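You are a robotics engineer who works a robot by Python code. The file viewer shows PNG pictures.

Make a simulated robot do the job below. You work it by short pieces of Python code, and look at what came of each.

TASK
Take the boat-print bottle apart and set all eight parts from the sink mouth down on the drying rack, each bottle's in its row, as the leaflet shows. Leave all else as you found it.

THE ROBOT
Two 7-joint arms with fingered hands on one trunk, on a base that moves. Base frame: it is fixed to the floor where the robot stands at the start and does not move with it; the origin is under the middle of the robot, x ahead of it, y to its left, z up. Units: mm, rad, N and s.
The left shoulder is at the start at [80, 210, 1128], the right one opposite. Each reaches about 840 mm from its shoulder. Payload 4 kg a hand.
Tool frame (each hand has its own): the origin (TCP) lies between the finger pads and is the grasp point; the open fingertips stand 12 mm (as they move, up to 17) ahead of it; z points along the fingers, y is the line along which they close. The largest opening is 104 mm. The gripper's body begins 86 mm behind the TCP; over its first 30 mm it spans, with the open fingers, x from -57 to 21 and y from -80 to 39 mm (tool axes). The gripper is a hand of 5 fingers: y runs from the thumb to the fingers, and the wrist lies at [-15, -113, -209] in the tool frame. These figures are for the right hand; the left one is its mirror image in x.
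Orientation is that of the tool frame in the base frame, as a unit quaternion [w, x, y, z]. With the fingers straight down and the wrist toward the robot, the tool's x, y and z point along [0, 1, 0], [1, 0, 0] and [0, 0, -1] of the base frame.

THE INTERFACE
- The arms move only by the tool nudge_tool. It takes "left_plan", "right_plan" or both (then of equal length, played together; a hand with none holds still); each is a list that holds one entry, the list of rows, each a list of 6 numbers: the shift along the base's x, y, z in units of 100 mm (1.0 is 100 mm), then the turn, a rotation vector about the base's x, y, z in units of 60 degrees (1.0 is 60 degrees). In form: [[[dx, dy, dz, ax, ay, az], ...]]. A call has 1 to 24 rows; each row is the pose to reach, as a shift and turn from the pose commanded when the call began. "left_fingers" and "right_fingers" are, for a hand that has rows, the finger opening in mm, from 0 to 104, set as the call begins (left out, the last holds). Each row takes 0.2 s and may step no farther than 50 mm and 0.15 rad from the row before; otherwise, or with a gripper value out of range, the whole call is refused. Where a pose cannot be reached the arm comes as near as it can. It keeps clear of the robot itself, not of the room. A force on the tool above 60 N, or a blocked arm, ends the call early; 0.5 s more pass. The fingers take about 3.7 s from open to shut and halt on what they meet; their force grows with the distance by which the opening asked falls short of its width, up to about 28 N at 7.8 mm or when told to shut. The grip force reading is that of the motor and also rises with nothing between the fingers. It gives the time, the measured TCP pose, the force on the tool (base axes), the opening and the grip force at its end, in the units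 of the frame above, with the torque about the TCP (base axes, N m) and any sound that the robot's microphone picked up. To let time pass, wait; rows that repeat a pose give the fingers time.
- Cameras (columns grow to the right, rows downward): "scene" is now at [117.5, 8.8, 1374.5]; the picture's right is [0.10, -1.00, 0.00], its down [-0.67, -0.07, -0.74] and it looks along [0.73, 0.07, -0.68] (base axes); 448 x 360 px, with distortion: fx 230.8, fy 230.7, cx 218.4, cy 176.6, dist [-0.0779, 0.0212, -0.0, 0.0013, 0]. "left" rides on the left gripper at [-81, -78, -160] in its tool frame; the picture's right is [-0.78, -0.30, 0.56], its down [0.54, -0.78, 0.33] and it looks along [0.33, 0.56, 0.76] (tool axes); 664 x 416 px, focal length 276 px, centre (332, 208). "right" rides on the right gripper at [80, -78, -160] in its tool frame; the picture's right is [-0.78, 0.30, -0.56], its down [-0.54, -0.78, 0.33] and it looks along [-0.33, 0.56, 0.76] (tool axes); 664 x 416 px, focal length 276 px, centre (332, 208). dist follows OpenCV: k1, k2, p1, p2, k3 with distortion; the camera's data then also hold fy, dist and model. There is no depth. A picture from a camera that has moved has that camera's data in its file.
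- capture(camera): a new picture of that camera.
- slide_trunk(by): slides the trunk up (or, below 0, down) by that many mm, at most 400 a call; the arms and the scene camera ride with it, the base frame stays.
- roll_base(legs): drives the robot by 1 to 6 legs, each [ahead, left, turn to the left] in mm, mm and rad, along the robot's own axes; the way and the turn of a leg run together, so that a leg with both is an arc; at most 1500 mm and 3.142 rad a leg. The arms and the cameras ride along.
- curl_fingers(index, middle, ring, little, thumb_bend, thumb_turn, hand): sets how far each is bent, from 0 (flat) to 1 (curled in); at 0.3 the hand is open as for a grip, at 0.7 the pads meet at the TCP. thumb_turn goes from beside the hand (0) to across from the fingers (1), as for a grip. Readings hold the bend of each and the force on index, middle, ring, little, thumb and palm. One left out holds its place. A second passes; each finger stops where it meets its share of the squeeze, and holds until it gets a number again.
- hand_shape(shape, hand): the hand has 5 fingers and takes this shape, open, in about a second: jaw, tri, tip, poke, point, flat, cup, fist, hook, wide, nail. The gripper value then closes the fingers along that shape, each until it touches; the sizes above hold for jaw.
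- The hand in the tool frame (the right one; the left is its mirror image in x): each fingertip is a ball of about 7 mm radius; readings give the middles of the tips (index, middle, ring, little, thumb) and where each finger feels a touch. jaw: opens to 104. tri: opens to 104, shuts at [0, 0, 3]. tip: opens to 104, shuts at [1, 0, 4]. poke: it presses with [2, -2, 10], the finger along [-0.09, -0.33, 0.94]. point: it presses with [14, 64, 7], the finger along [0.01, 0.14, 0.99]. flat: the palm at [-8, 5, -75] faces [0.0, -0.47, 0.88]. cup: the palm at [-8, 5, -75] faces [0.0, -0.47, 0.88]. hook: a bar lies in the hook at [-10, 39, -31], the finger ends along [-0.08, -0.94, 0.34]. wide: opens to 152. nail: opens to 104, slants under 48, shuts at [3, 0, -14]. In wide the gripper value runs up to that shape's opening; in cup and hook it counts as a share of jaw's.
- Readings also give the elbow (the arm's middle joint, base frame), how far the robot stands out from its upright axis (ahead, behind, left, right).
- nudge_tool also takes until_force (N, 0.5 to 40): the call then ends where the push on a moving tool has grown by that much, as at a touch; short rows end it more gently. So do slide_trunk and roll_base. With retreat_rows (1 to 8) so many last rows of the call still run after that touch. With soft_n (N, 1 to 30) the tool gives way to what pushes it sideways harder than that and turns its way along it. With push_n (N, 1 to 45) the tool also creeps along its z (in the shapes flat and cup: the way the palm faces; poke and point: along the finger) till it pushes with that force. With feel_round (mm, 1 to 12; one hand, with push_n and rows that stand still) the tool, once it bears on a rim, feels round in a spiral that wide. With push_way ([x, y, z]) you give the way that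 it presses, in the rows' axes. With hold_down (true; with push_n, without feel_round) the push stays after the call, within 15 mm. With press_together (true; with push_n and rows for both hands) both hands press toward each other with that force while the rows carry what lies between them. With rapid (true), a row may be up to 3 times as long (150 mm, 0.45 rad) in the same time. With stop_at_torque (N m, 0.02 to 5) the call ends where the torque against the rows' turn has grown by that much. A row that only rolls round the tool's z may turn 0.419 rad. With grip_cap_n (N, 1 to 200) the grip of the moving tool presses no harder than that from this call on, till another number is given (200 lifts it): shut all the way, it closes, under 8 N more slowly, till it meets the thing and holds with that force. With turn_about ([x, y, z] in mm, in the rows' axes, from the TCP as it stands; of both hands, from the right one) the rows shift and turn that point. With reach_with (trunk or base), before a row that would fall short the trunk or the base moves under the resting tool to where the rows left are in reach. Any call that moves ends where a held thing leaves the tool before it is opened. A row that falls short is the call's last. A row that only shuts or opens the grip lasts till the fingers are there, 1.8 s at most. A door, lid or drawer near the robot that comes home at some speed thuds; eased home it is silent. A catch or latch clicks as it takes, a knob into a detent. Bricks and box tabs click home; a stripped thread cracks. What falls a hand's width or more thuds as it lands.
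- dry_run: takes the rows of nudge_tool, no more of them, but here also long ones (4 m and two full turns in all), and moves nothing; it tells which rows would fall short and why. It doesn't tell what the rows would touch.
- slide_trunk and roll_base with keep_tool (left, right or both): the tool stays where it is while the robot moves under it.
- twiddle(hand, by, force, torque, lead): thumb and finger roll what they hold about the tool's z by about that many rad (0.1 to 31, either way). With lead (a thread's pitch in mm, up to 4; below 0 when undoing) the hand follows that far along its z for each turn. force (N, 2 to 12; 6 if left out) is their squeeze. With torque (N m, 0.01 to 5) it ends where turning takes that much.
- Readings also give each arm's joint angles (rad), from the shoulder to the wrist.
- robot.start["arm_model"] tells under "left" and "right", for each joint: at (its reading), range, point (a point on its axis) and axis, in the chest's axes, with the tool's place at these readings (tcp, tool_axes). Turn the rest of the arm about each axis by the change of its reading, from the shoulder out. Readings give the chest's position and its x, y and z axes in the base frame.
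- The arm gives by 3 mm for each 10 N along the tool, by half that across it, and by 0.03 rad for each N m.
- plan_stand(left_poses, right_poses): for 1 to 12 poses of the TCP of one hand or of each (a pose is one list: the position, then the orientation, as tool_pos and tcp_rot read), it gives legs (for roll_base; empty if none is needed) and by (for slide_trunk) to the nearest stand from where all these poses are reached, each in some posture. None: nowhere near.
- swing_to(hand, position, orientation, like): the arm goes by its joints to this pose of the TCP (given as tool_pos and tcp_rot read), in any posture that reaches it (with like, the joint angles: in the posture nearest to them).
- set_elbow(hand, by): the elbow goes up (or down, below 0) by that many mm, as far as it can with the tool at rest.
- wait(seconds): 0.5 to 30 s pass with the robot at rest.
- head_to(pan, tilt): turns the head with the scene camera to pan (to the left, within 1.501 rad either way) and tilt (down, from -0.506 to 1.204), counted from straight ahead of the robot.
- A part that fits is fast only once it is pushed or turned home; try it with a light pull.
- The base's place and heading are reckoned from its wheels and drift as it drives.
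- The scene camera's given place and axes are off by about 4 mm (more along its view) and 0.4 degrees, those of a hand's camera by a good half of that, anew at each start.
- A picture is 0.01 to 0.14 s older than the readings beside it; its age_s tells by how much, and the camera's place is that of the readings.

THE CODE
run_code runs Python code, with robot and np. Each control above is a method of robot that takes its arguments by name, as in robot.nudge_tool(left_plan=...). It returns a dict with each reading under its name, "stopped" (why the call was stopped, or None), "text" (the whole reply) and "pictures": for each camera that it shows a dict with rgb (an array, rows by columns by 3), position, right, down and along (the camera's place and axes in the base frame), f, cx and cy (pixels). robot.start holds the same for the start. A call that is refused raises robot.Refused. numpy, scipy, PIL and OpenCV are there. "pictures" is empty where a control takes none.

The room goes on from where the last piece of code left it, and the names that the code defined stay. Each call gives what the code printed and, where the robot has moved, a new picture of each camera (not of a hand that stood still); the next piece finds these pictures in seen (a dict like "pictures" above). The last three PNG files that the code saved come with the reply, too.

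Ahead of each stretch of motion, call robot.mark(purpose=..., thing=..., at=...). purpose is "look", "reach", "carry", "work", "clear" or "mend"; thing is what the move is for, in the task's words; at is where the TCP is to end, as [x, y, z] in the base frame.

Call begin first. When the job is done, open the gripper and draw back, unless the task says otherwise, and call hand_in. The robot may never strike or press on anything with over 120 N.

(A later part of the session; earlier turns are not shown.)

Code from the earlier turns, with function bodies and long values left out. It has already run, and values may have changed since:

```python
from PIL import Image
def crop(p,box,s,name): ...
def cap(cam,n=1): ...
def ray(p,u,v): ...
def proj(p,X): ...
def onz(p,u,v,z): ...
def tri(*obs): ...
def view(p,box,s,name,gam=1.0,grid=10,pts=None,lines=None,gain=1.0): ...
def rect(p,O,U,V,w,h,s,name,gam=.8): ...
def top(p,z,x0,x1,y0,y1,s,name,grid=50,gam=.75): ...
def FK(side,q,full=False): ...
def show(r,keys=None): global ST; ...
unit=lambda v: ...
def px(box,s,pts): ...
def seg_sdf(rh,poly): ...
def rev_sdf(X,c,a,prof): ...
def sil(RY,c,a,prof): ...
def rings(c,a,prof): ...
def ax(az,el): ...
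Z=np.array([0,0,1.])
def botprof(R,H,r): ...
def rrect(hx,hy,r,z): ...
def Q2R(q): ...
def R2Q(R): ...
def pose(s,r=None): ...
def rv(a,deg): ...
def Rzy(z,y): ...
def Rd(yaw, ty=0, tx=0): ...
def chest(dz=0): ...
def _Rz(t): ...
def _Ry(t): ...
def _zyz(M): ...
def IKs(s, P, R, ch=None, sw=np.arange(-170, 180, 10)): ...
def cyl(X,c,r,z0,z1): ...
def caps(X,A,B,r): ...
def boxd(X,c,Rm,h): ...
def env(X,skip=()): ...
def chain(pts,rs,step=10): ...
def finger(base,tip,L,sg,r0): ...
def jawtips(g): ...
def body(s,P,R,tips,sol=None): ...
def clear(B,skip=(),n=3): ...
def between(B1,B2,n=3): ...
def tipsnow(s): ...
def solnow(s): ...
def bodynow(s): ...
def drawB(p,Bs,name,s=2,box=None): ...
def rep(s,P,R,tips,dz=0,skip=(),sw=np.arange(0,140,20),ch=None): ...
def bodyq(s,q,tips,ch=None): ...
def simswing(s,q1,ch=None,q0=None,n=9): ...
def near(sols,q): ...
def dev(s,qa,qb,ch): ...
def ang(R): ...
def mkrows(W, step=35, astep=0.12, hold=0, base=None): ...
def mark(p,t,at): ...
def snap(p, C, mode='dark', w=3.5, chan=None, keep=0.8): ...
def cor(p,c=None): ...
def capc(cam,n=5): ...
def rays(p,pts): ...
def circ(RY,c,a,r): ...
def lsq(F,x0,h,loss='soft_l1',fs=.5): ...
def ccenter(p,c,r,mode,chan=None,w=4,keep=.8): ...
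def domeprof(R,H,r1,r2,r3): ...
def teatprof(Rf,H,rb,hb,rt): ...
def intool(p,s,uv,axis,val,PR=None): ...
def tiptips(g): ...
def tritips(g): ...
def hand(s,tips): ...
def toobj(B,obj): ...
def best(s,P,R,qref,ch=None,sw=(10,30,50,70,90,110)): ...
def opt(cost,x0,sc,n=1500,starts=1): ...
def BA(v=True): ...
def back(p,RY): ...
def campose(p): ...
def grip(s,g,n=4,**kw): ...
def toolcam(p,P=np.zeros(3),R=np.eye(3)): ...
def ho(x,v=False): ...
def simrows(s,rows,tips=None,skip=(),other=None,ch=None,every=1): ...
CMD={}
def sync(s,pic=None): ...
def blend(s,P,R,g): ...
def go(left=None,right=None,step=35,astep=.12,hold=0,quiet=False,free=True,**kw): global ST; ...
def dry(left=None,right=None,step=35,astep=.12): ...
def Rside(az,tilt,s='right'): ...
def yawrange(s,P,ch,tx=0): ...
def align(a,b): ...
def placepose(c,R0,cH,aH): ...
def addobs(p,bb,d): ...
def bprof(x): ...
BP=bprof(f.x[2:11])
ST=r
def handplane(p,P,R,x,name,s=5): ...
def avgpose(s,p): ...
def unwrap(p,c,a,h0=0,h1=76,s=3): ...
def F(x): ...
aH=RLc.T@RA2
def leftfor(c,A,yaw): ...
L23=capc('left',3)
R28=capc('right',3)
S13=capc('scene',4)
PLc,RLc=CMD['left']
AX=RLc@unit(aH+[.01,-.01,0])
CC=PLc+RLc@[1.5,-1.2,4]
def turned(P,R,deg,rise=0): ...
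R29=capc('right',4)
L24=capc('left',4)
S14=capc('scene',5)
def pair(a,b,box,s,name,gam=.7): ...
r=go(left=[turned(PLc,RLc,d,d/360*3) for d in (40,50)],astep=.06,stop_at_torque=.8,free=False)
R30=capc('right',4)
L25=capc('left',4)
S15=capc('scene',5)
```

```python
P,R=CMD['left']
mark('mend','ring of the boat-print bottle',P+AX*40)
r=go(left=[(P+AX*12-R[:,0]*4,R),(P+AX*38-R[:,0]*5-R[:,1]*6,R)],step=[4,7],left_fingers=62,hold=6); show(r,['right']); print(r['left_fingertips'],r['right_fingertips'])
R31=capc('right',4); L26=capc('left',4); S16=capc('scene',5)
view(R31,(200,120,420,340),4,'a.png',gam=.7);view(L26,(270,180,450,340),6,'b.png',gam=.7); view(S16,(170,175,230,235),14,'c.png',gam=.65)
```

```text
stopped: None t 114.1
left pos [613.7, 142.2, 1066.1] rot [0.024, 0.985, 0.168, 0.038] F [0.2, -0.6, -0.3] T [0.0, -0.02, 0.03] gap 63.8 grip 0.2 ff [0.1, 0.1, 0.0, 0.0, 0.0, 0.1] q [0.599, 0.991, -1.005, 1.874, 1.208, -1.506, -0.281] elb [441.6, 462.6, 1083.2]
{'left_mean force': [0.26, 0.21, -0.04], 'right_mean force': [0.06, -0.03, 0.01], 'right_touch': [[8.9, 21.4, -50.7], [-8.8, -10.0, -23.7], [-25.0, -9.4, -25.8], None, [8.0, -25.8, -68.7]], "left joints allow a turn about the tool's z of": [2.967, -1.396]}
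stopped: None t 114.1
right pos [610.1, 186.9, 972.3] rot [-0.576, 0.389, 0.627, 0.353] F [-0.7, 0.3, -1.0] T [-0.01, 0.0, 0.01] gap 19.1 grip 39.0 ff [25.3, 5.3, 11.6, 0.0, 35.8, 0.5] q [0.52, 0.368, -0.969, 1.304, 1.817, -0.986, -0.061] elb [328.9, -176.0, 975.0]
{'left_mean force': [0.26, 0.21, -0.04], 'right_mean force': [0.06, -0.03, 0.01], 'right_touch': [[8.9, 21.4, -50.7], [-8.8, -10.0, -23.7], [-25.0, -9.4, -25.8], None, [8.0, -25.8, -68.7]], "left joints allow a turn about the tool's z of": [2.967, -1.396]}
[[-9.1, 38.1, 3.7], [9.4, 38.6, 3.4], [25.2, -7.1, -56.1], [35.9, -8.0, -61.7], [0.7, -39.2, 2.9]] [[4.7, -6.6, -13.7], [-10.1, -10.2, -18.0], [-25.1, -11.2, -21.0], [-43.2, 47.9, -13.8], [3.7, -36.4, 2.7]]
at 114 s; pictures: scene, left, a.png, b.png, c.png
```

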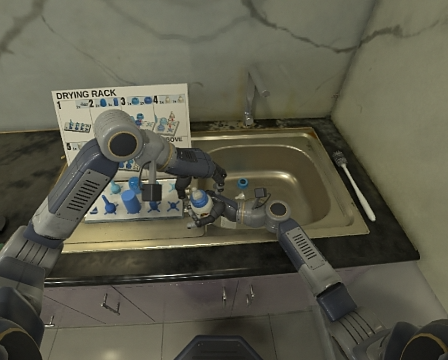

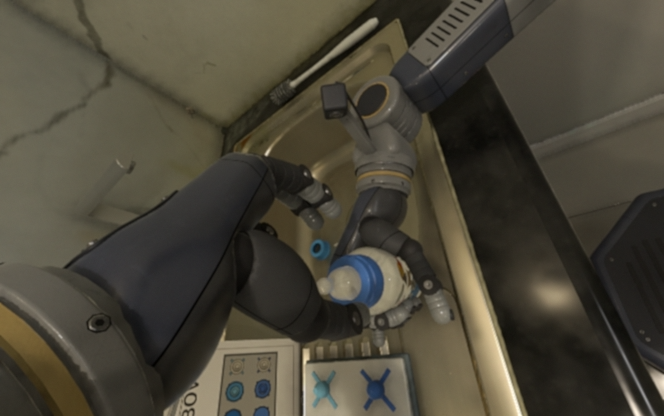

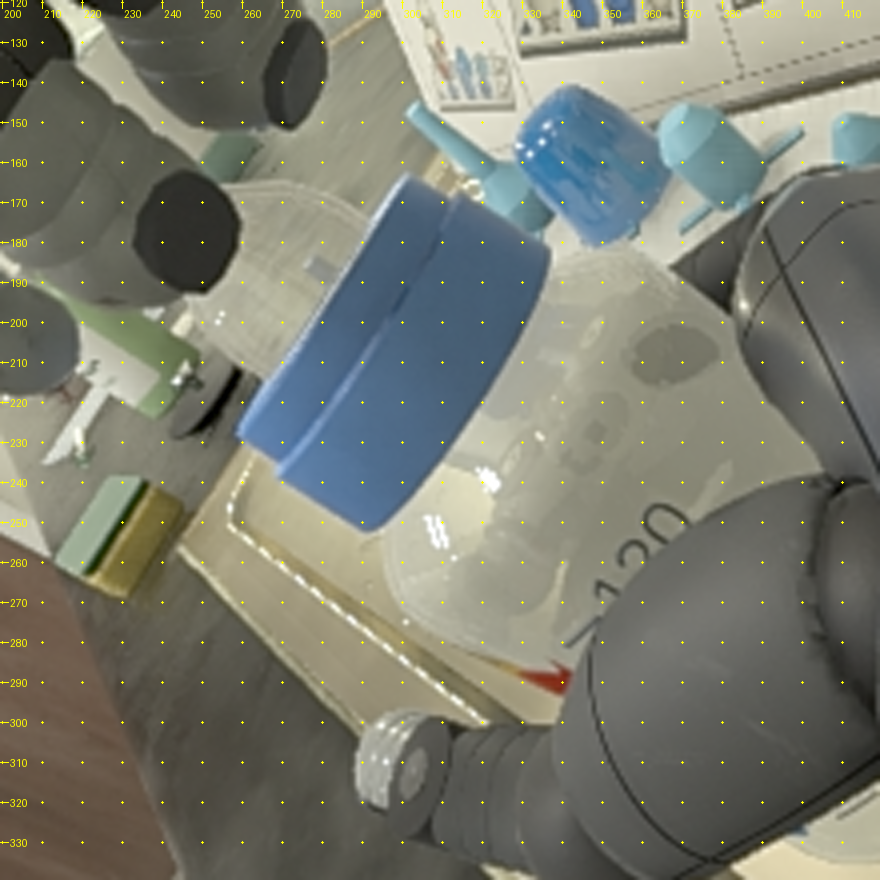

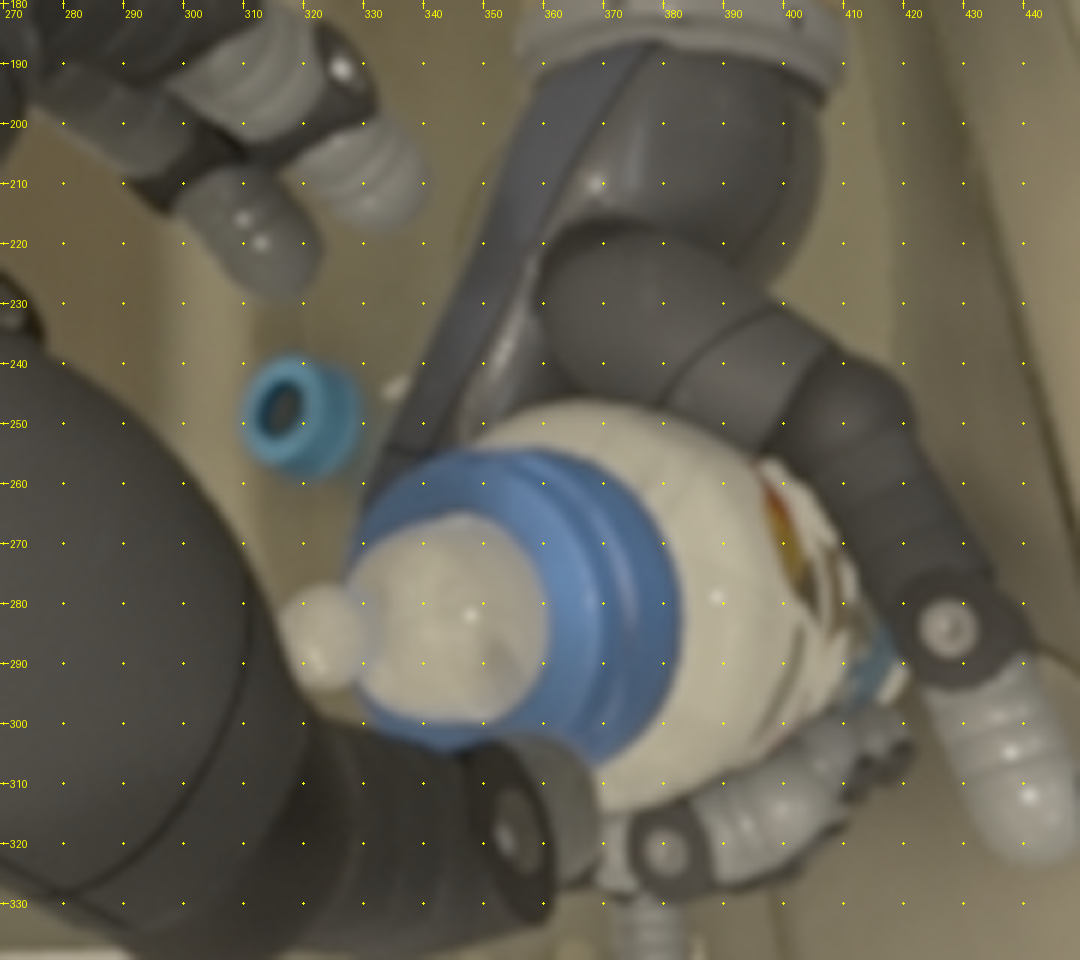

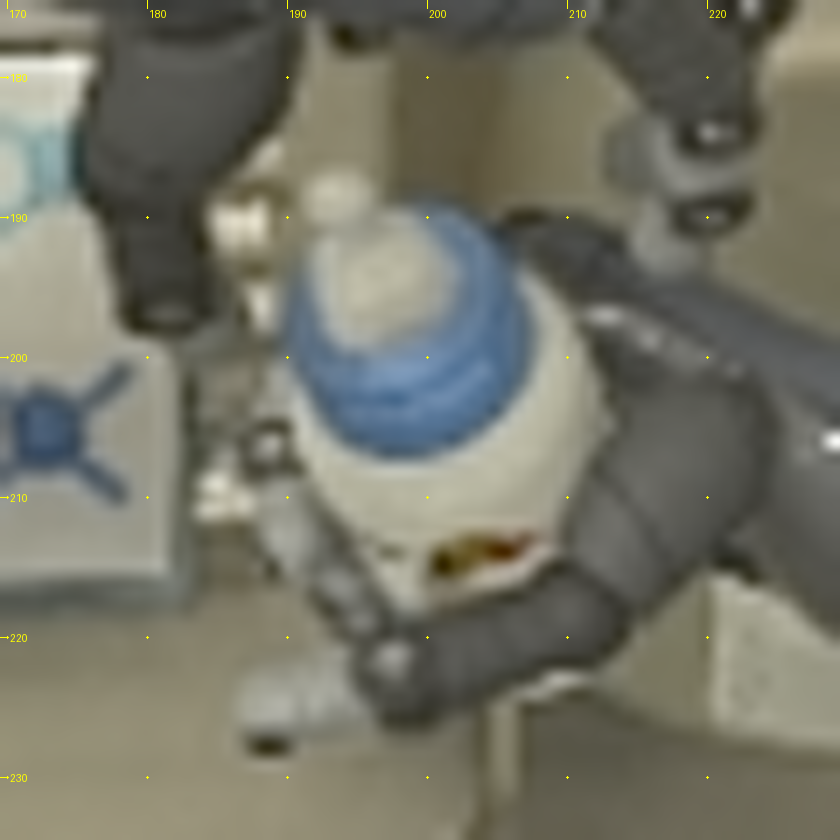

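```python
sync('right',R31); blend('left',*campose(L26),.4)
TL2=toolcam(L26,*CMD['left']); TR2=toolcam(R31,*CMD['right']); bA=((200,120),4); bB_=((270,180),6); bS_=((170,175),14)
botA=px(*bA,[(550,255),(525,335),(465,430),(400,510),(368,531)]); stepA=px(*bA,[(460,195),(420,268),(365,355),(310,435),(278,474)]); topA=px(*bA,[(408,173),(370,230),(315,320),(238,430)]); oA=px(*bA,[(383,540),(400,610),(450,645),(600,238),(670,275),(750,370),(820,460)])
botB=px(*bB_,[(610,485),(660,545),(681,630),(660,705),(610,758)]); topB=px(*bB_,[(470,452),(400,483),(355,545),(595,570),(602,640),(580,705),(430,750)]); oB=px(*bB_,[(500,422),(580,397),(670,405),(750,448),(660,805)])
botS=px(*bS_,[(305,405),(400,462),(490,420),(532,340)]); oS=px(*bS_,[(430,200),(500,240),(285,320)])
RP=[(22.1,0),(21.9,13),(20.3,13.1),(20.3,19.6)]
def F(x):
    a=unit([x[3],x[4],1]); c=x[:3]; c2=c+x[5:8]; c3=c+x[8:11]
    return np.r_[circ(rays(TL2,botB),c,a,22.1),circ(rays(TL2,topB),c+a*19.6,a,20.2),sil(rays(TL2,oB),c-a*80,a,BP[:8])*.5,(proj(TL2,c+a*49)[0]-px(*bB_,[(328,637)])[0])*.5,
      circ(rays(TR2,botA),c2,a,22.1),circ(rays(TR2,stepA),c2+a*13,a,21.9),sil(rays(TR2,topA),c2,a,RP),sil(rays(TR2,oA),c2-a*80,a,BP[:8])*.5,
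      sil(rays(S16,oS),c3,a,RP)*.5,circ(rays(S16,botS),c3,a,22.1)*.5,(proj(S16,c3+a*49)[0]-px(*bS_,[(338,200)])[0]),x[5:]*.4]
f=lsq(F,[620,150,1015,0,.15]+[0]*6,[.3]*3+[.005]*2+[.3]*6); print(f.x,np.abs(f.fun).max())
RC2=f.x[:3]; RA2=unit([f.x[3],f.x[4],1]); PRc,RRc=CMD['right']; cT=RRc.T@(RC2+f.x[5:8]-PRc); aT=RRc.T@RA2; print(cT,aT)
Rn=align(RA2,Z)@RRc; print('new right z',Rn[:,2],'x',Rn[:,0]); Pn=np.array([615,160,975.])-Rn@cT
B=body('right',Pn,Rn,tipsnow('right')); print(Pn,{k:(v[:,2]-v[:,3]).min().round() for k,v in B.items()})
view(TR2,(200,120,420,340),4,'a.png',gam=.7,lines=rings(RC2+f.x[5:8],RA2,RP)+rings(RC2+f.x[5:8]-RA2*80,RA2,BP[1:7]));view(TL2,(270,180,450,340),5,'b.png',gam=.7,lines=rings(RC2,RA2,RP)+rings(RC2-RA2*80,RA2,BP[1:7]))
```

```text
[ 625.928  148.194 1013.363   -0.021    0.218   -1.157    0.355    0.244    0.618    0.749    0.558] 4.2184854940254946
[ 37.616  -4.973 -44.852] [0.991 0.072 0.113]
new right z [-0.447  0.887  0.113] x [-0.014 -0.133  0.991]
[599.94  207.002 943.135] {'idx': np.float64(937.0), 'mid': np.float64(917.0), 'rng': np.float64(897.0), 'lit': np.float64(877.0), 'thb': np.float64(916.0), 'palm': np.float64(870.0), 'flange': np.float64(860.0), 'cam': np.float64(917.0), 'wrist': np.float64(838.0)}
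at 114 s; pictures: a.png, b.png
```

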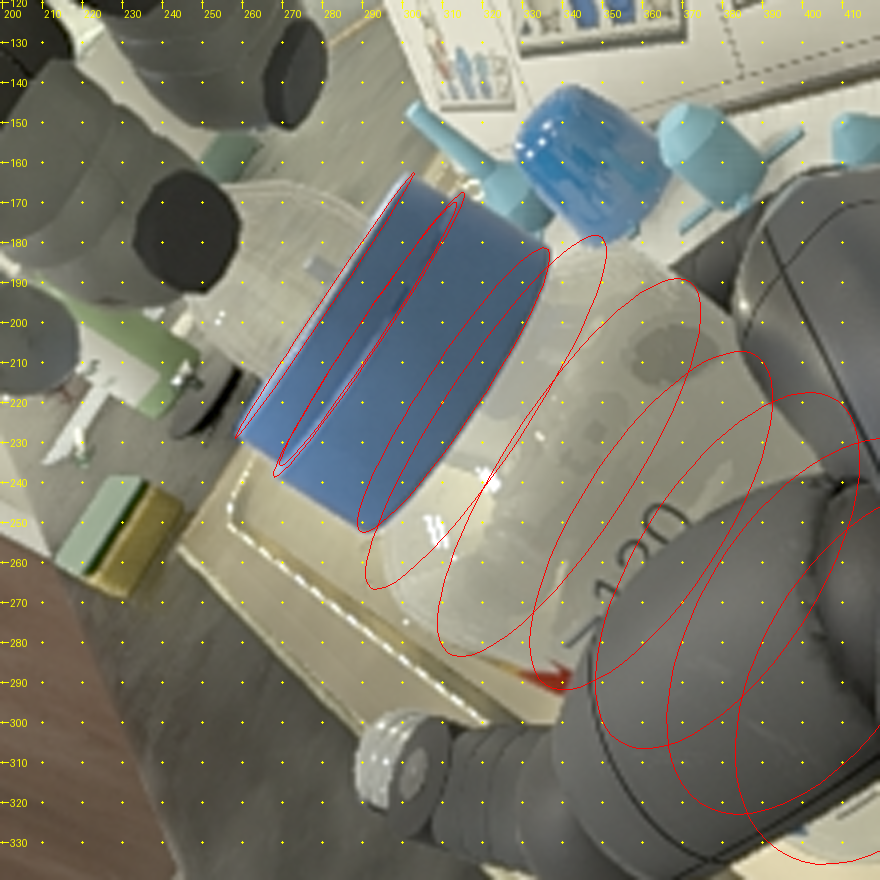

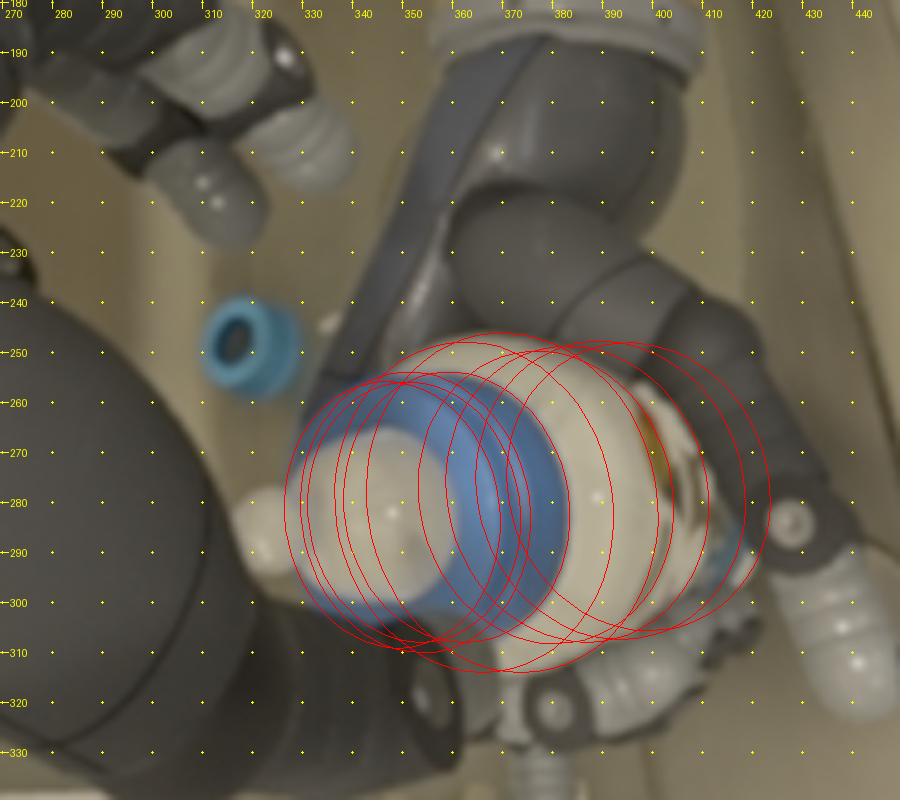

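```python
AX=RA2.copy()
def ringpose(yaw,h=10.7,off=(-2.5,-.5)):
    R=align(Z,AX)@Rd(yaw); return RC2+AX*h-R@[off[0],off[1],0],R
Y0=-100; print([between(bodynow('right'),body('left',*ringpose(y),tritips(58)),1) for y in (-100,-60,-20,20)])
mark('mend','ring of the boat-print bottle',ringpose(Y0)[0])
r=go(left=[ringpose(Y0,38),ringpose(Y0)],step=10,left_fingers=54,hold=2)
L27=capc('left',5); R32=capc('right',4)
T=toolcam(L27); view(T,(290,210,390,310),10,'a.png',gam=.7,lines=rings([-2.5,-.5,10.7],-Z,RP),pts=np.array(ST['left_fingertips'])[[0,1,4]])
T=toolcam(L24); view(T,(290,210,390,310),10,'b.png',gam=.7,lines=rings([3.9,-1,10.7],-Z,RP))
view(R32,(220,120,420,320),4,'c.png',gam=.7)
```

```text
[[(16.3, 'idx', 'thb')], [(18.3, 'palm', 'mid')], [(14.1, 'idx', 'mid')], [(14.2, 'idx', 'idx')]]
stopped: None t 116.2
left pos [629.1, 150.5, 1023.6] rot [0.107, 0.99, -0.087, 0.021] F [-0.2, -0.3, 0.4] T [0.0, 0.01, 0.0] gap 53.7 grip 0.1 ff [0.1, 0.0, 0.0, 0.1, 0.1, 0.0] q [0.583, 0.923, -0.96, 1.511, 1.566, -1.564, -1.056] elb [434.7, 451.2, 1067.7]
{'left_mean force': [0.18, -0.36, -0.14], 'right_mean force': [0.41, -0.72, 0.16], 'right_touch': [[8.9, 21.7, -50.6], [-9.3, -9.9, -24.2], [-25.6, -9.0, -26.0], None, [7.5, -24.8, -68.5]], "left joints allow a turn about the tool's z of": [2.269, -2.269]}
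at 116 s; pictures: scene, left, a.png, b.png, c.png
```

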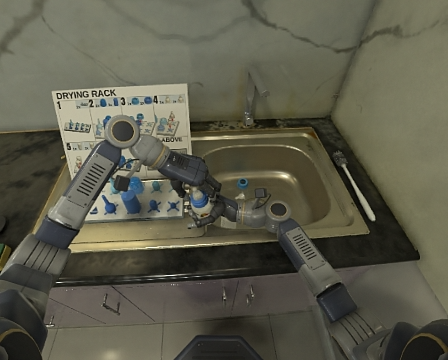

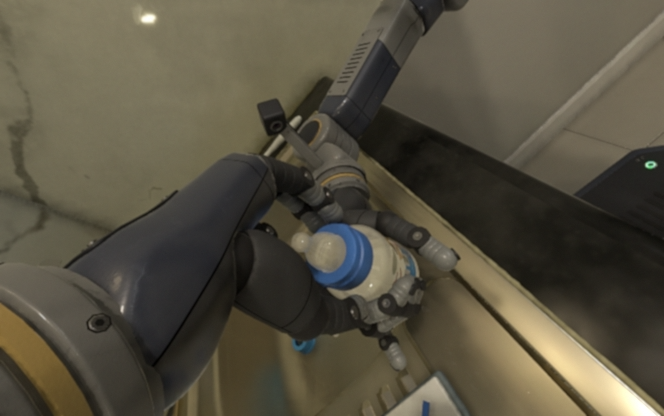

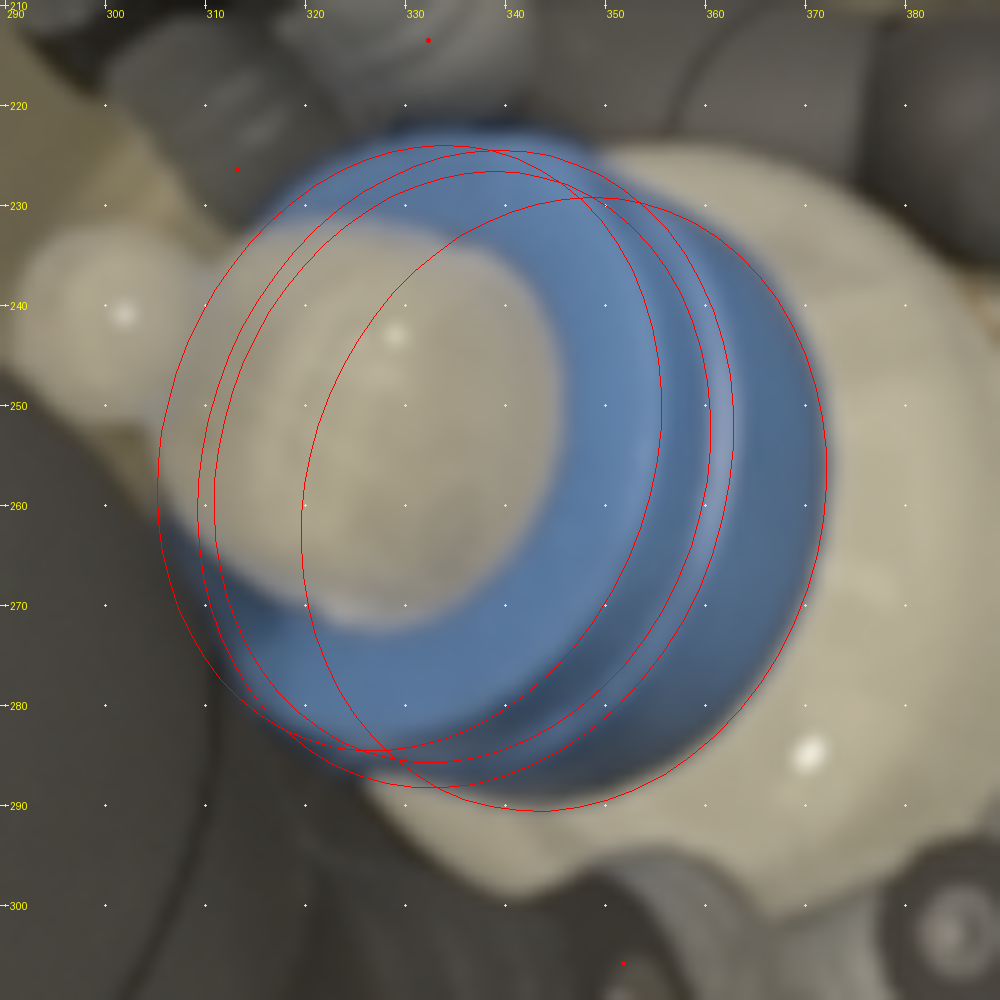

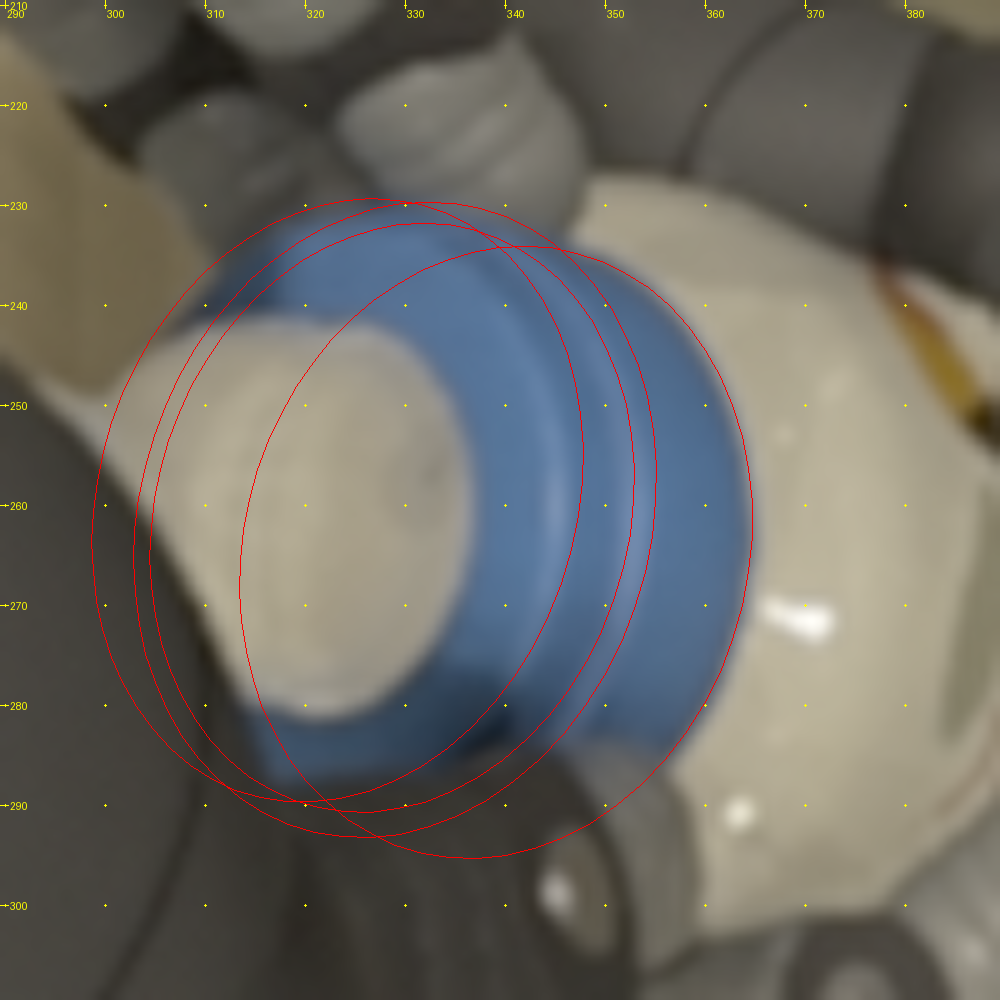

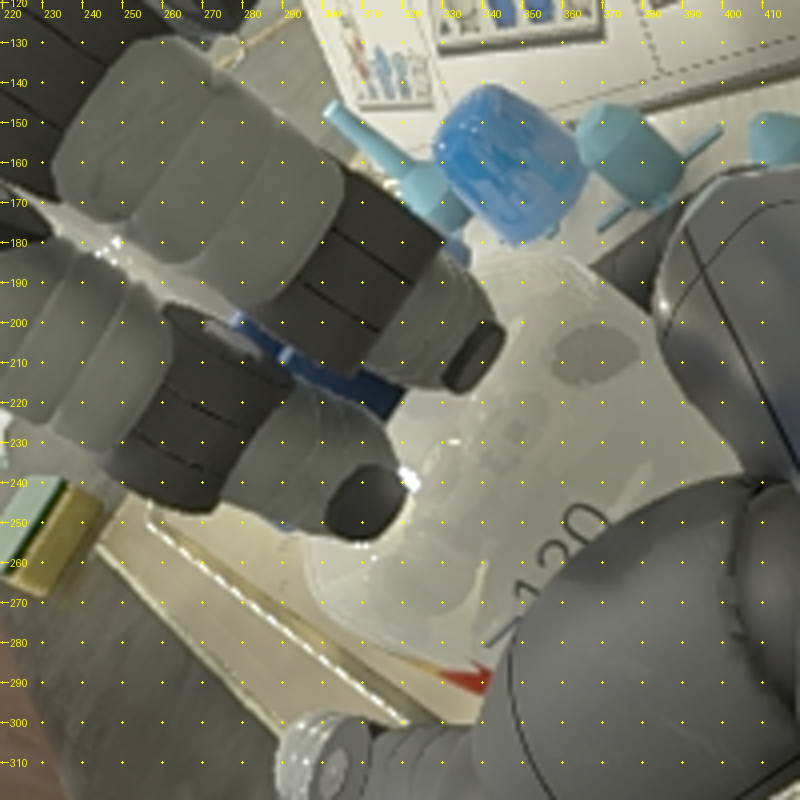

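```python
r=grip('left',0,n=6,grip_cap_n=200); show(r,['right'])
L28=capc('left',4); R33=capc('right',4); S17=capc('scene',4)
T=toolcam(L28); view(T,(290,210,390,310),10,'a.png',gam=.7,lines=rings([-2.5,-.5,10.7],-Z,RP),pts=np.array(ST['left_fingertips'])[[0,1,4]])
```

```text
stopped: None t 118.4
left pos [629.3, 150.7, 1023.8] rot [0.107, 0.99, -0.087, 0.022] F [1.5, 0.2, -0.1] T [0.0, -0.02, -0.01] gap 32.9 grip 18.8 ff [10.2, 7.7, 0.1, 0.0, 19.3, 0.0] q [0.583, 0.925, -0.96, 1.511, 1.564, -1.564, -1.056] elb [434.0, 450.8, 1066.5]
{'left_mean force': [0.56, 0.14, 0.02], 'left_touch': [[-8.4, 20.8, 3.7], [6.8, 20.0, 4.2], None, None, [-0.3, -20.9, 3.2]], 'right_mean force': [-0.28, -0.2, 0.23], 'right_touch': [[9.1, 22.2, -51.3], [-9.7, -10.4, -24.4], [-24.9, -8.5, -26.0], None, [8.1, -25.7, -69.4]], "left joints allow a turn about the tool's z of": [2.269, -2.269]}
[[-9.6, 25.8, 4.4], [9.7, 24.1, 3.2], [24.5, -5.9, -65.7], [37.3, -6.2, -70.7], [1.1, -25.9, 3.3]]
stopped: None t 118.4
right pos [610.7, 187.7, 971.4] rot [-0.575, 0.389, 0.627, 0.353] F [-1.1, -0.8, -0.3] T [0.01, -0.06, -0.03] gap 19.1 grip 39.4 ff [25.0, 5.5, 11.5, 0.1, 36.5, 0.8] q [0.524, 0.365, -0.969, 1.304, 1.815, -0.988, -0.065] elb [326.0, -173.5, 973.7]
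{'left_mean force': [0.56, 0.14, 0.02], 'left_touch': [[-8.4, 20.8, 3.7], [6.8, 20.0, 4.2], None, None, [-0.3, -20.9, 3.2]], 'right_mean force': [-0.28, -0.2, 0.23], 'right_touch': [[9.1, 22.2, -51.3], [-9.7, -10.4, -24.4], [-24.9, -8.5, -26.0], None, [8.1, -25.7, -69.4]], "left joints allow a turn about the tool's z of": [2.269, -2.269]}
at 118 s; pictures: scene, left, a.png
```

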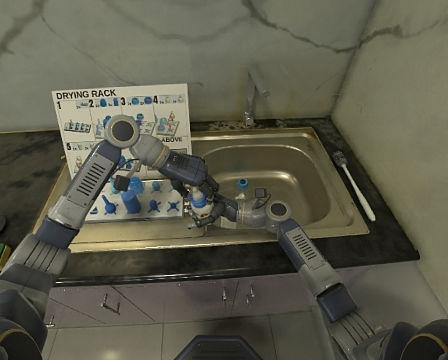

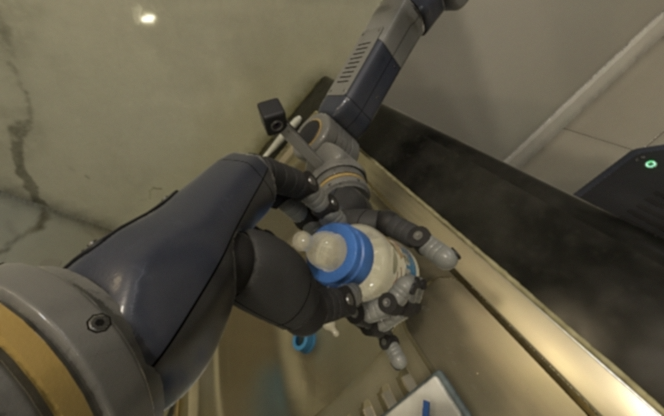

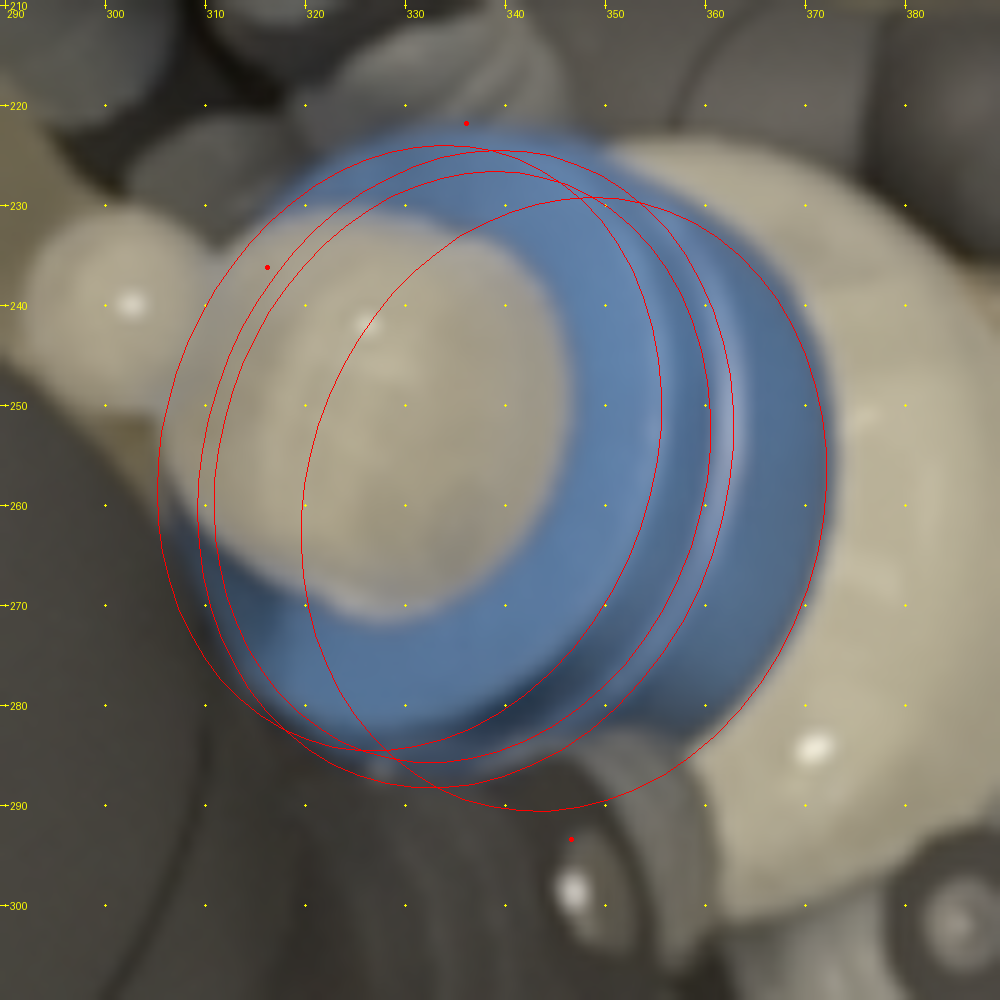

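```python
r=robot.curl_fingers(hand='left',index=.85,middle=.85,thumb_bend=.85); show(r,['left'])
r=robot.wait(seconds=1.5); show(r); print(r['left_fingertips'],r['left_bend'])
L28=capc('left',4); R33=capc('right',4); S17=capc('scene',4)
T=toolcam(L28); view(T,(290,210,390,310),10,'a.png',gam=.7,lines=rings([-2.5,-.5,10.7],-Z,RP),pts=np.array(ST['left_fingertips'])[[0,1,4]])
```

```text
stopped: None t 119.5
left pos [628.2, 151.5, 1025.2] rot [0.108, 0.99, -0.088, 0.021] F [-1.4, 1.1, 4.9] T [-0.08, -0.04, -0.06] gap 38.0 grip 9.8 ff [5.4, 4.7, 0.0, 0.0, 10.0, 0.1] q [0.585, 0.927, -0.956, 1.515, 1.569, -1.567, -1.054] elb [432.6, 451.2, 1068.1]
{'left_mean force': [-0.44, 1.05, 3.31], 'left_touch': [[-4.7, 21.6, 6.7], [10.0, 20.1, 8.6], None, None, [0.6, -20.8, 5.3]], 'right_mean force': [0.15, -1.22, -0.1], 'right_touch': [[8.9, 22.7, -50.9], [-8.4, -10.2, -24.8], [-25.2, -9.4, -26.7], None, [7.1, -25.4, -69.4]]}
stopped: None t 121.0
left pos [628.2, 151.5, 1025.4] rot [0.108, 0.99, -0.088, 0.021] F [-1.0, 2.0, 6.4] T [-0.03, 0.0, -0.06] gap 38.0 grip 10.1 ff [5.5, 4.6, 0.0, 0.0, 9.9, 0.0] q [0.585, 0.925, -0.956, 1.515, 1.569, -1.567, -1.054] elb [432.6, 451.2, 1068.1]
right pos [609.8, 188.3, 971.1] rot [-0.579, 0.386, 0.624, 0.354] F [1.5, -1.4, -0.1] T [0.31, 0.21, 0.09] gap 19.1 grip 40.3 ff [26.3, 5.6, 12.0, 0.0, 36.3, 0.5] q [0.518, 0.367, -0.963, 1.292, 1.831, -0.995, -0.072] elb [326.4, -172.1, 969.0]
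{'left_mean force': [-1.37, 1.56, 5.84], 'left_touch': [[-4.5, 22.4, 6.6], [9.8, 20.3, 8.6], None, None, [1.1, -20.6, 6.1]], 'right_mean force': [1.43, -1.58, 0.18], 'right_touch': [[9.5, 22.7, -51.3], [-8.8, -9.6, -24.1], [-24.9, -8.8, -26.1], None, [8.2, -24.9, -69.2]]}
[[-7.0, 26.1, 7.4], [12.7, 22.9, 8.9], [25.1, -5.7, -64.9], [37.3, -6.2, -70.7], [1.3, -25.8, 5.9]] [0.53, 0.54, 1.0, 1.0, 0.67, 1.0]
at 121 s; pictures: scene, left, a.png
```

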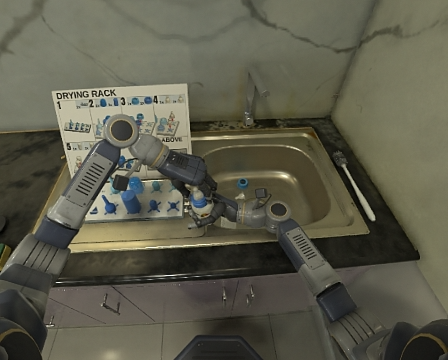

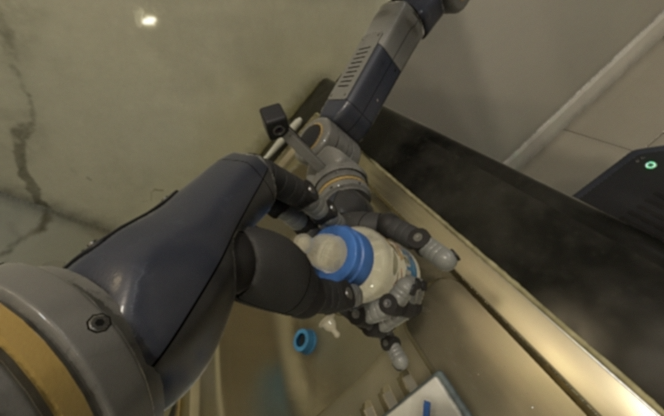

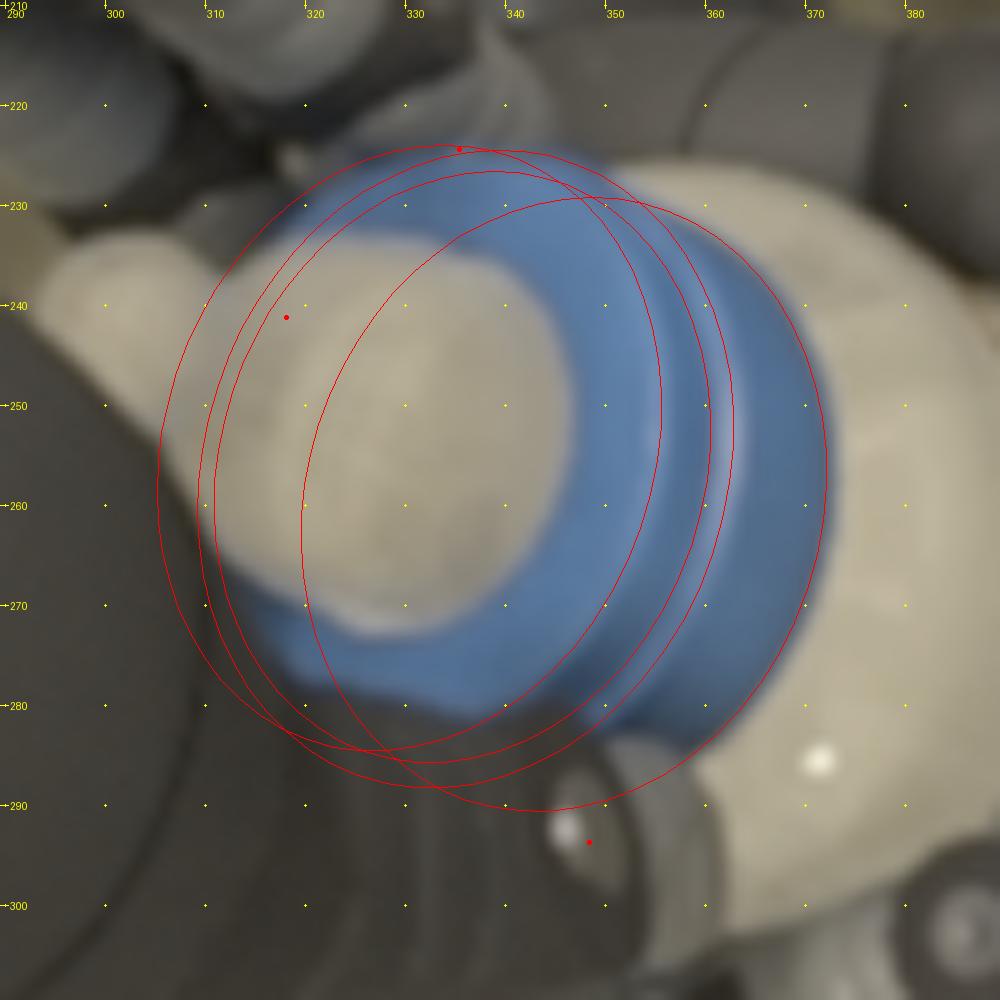

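```python
r=grip('left',50,n=1)
r=grip('left',0,n=2,grip_cap_n=200); show(r,['right'])
L28=capc('left',4); R33=capc('right',4); S17=capc('scene',4)
T=toolcam(L28); view(T,(290,210,390,310),10,'a.png',gam=.7,lines=rings([-2.5,-.5,10.7],-Z,RP),pts=np.array(ST['left_fingertips'])[[0,1,4]])
```

```text
stopped: None t 121.9
left pos [628.5, 150.2, 1022.2] rot [0.107, 0.99, -0.086, 0.021] F [0.7, 0.8, -1.2] T [0.0, -0.03, -0.01] gap 64.3 grip 0.0 ff [0.1, 0.1, 0.1, 0.0, 0.1, 0.0] q [0.585, 0.922, -0.96, 1.513, 1.564, -1.564, -1.056] elb [434.5, 453.3, 1066.9]
{'left_mean force': [-0.68, 0.81, 3.17], 'right_mean force': [0.69, -0.47, -0.42], 'right_touch': [[8.8, 22.8, -50.8], [-9.3, -9.9, -24.2], [-24.7, -9.2, -26.6], None, [7.5, -25.1, -68.9]], "left joints allow a turn about the tool's z of": [2.269, -2.269]}
[[-7.6, 30.6, 4.4], [11.1, 30.8, 4.8], [24.7, -6.7, -59.1], [36.0, -7.9, -65.0], [1.4, -42.2, 5.8]]
stopped: None t 124.1
left pos [628.8, 150.4, 1022.5] rot [0.108, 0.99, -0.086, 0.022] F [0.7, 0.5, 0.3] T [0.0, -0.02, 0.0] gap 31.4 grip 19.8 ff [9.8, 10.2, 0.0, 0.0, 20.2, 0.0] q [0.585, 0.923, -0.96, 1.511, 1.564, -1.564, -1.056] elb [434.5, 453.3, 1066.9]
{'left_mean force': [0.3, 0.03, 0.06], 'left_touch': [[-8.4, 21.7, 3.8], [7.6, 21.1, 3.7], None, None, [-0.6, -21.1, 2.7]], 'right_mean force': [-0.13, -0.05, 0.02], 'right_touch': [[8.9, 21.6, -50.7], [-8.5, -8.9, -24.2], [-24.8, -8.6, -26.0], None, [7.9, -25.3, -68.8]], "left joints allow a turn about the tool's z of": [2.269, -2.269]}
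[[-9.1, 26.3, 3.4], [8.3, 24.4, 3.6], [25.4, -6.7, -62.5], [35.8, -8.1, -68.0], [-0.1, -25.6, 2.5]]
stopped: None t 124.1
right pos [610.1, 188.6, 972.0] rot [-0.576, 0.388, 0.626, 0.354] F [-0.8, -0.9, -0.4] T [0.02, -0.01, -0.02] gap 19.1 grip 40.0 ff [24.9, 5.6, 11.8, 0.1, 36.7, 0.8] q [0.524, 0.365, -0.969, 1.306, 1.817, -0.988, -0.066] elb [327.9, -173.4, 972.1]
{'left_mean force': [0.3, 0.03, 0.06], 'left_touch': [[-8.4, 21.7, 3.8], [7.6, 21.1, 3.7], None, None, [-0.6, -21.1, 2.7]], 'right_mean force': [-0.13, -0.05, 0.02], 'right_touch': [[8.9, 21.6, -50.7], [-8.5, -8.9, -24.2], [-24.8, -8.6, -26.0], None, [7.9, -25.3, -68.8]], "left joints allow a turn about the tool's z of": [2.269, -2.269]}
at 124 s; pictures: scene, left, a.png
```

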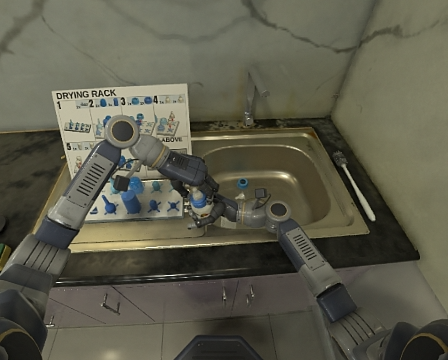

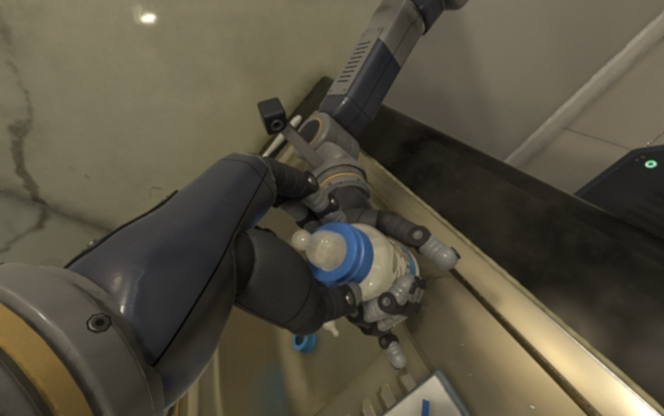

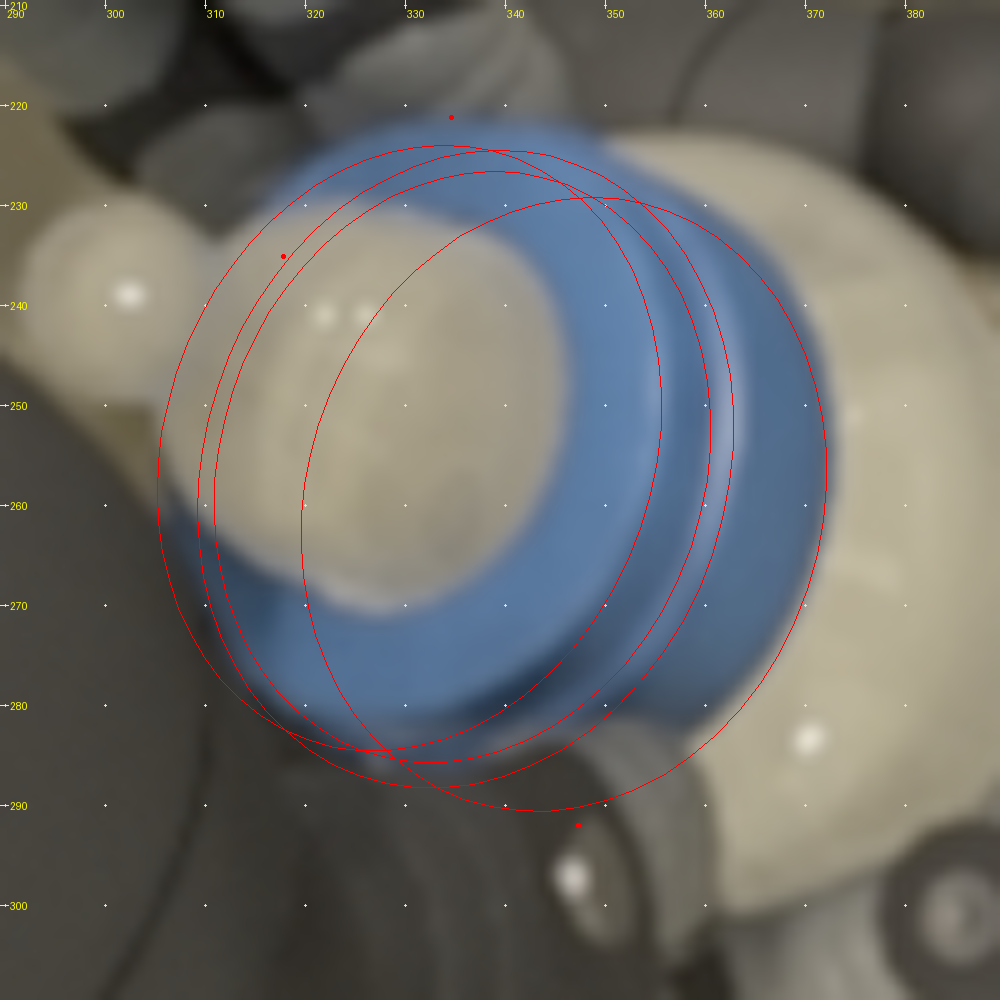

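```python
r=robot.wait(seconds=1.0); show(r,['left'])
blend('left',*campose(L28),.3); PLc,RLc=CMD['left']; CC=PLc+RLc@[-3,.5,4]
mark('work','ring of the boat-print bottle',PLc)
r=go(left=[turned(PLc,RLc,12)],astep=.08,hold=1,stop_at_torque=1.5,free=False); show(r,['right']); print(r['left_fingertips'])
L29=capc('left',4); R34=capc('right',4); S18=capc('scene',4)
pair(R33,R34,(250,140,420,340),4,'a.png'); pair(L28,L29,(280,200,440,340),4,'b.png')
```

```text
stopped: None t 125.1
left pos [628.6, 150.3, 1022.6] rot [0.108, 0.99, -0.086, 0.022] F [0.5, 0.1, -0.5] T [-0.01, 0.02, 0.0] gap 32.1 grip 19.9 ff [9.9, 8.7, 0.0, 0.1, 19.5, 0.1] q [0.585, 0.923, -0.96, 1.513, 1.564, -1.564, -1.056] elb [434.5, 453.3, 1066.9]
{'left_mean force': [0.56, 0.12, 0.19], 'left_touch': [[-7.7, 21.2, 3.3], [6.9, 21.1, 4.3], None, None, [0.3, -20.7, 3.2]], 'right_mean force': [-0.66, -0.51, -0.1], 'right_touch': [[8.3, 22.0, -51.4], [-9.5, -10.4, -23.1], [-24.8, -8.4, -25.6], None, [8.0, -24.7, -68.8]]}
stopped: None t 126.0
left pos [627.6, 151.6, 1022.8] rot [0.107, 0.994, 0.014, 0.009] F [-2.2, -0.4, 1.0] T [-0.06, -0.09, -0.22] gap 30.7 grip 27.8 ff [13.9, 13.7, 0.1, 0.0, 26.2, 0.1] q [0.644, 0.873, -0.984, 1.613, 1.478, -1.482, -0.853] elb [419.2, 459.4, 1058.2]
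{'left_touch': [[-8.9, 21.1, 4.4], [5.4, 20.0, 4.3], None, None, [4.5, -21.0, 2.3]], 'right_touch': [[9.3, 21.7, -52.5], [-9.2, -10.7, -23.8], [-25.6, -8.7, -26.1], None, [7.9, -25.6, -68.7]], "left joints allow a turn about the tool's z of": [2.443, -3.316]}
stopped: None t 126.0
right pos [610.2, 188.9, 972.2] rot [-0.578, 0.388, 0.627, 0.349] F [1.8, 0.2, -0.5] T [0.03, 0.15, 0.26] gap 19.1 grip 39.9 ff [26.2, 5.6, 11.9, 0.0, 35.3, 0.6] q [0.515, 0.375, -0.967, 1.293, 1.824, -0.995, -0.065] elb [329.9, -172.6, 974.9]
{'left_touch': [[-8.9, 21.1, 4.4], [5.4, 20.0, 4.3], None, None, [4.5, -21.0, 2.3]], 'right_touch': [[9.3, 21.7, -52.5], [-9.2, -10.7, -23.8], [-25.6, -8.7, -26.1], None, [7.9, -25.6, -68.7]], "left joints allow a turn about the tool's z of": [2.443, -3.316]}
[[-9.2, 25.0, 3.7], [7.8, 25.2, 4.6], [24.7, -4.1, -65.3], [37.2, -4.9, -69.7], [3.9, -25.2, 3.2]]
at 126 s; pictures: scene, left, a.png, b.png
```

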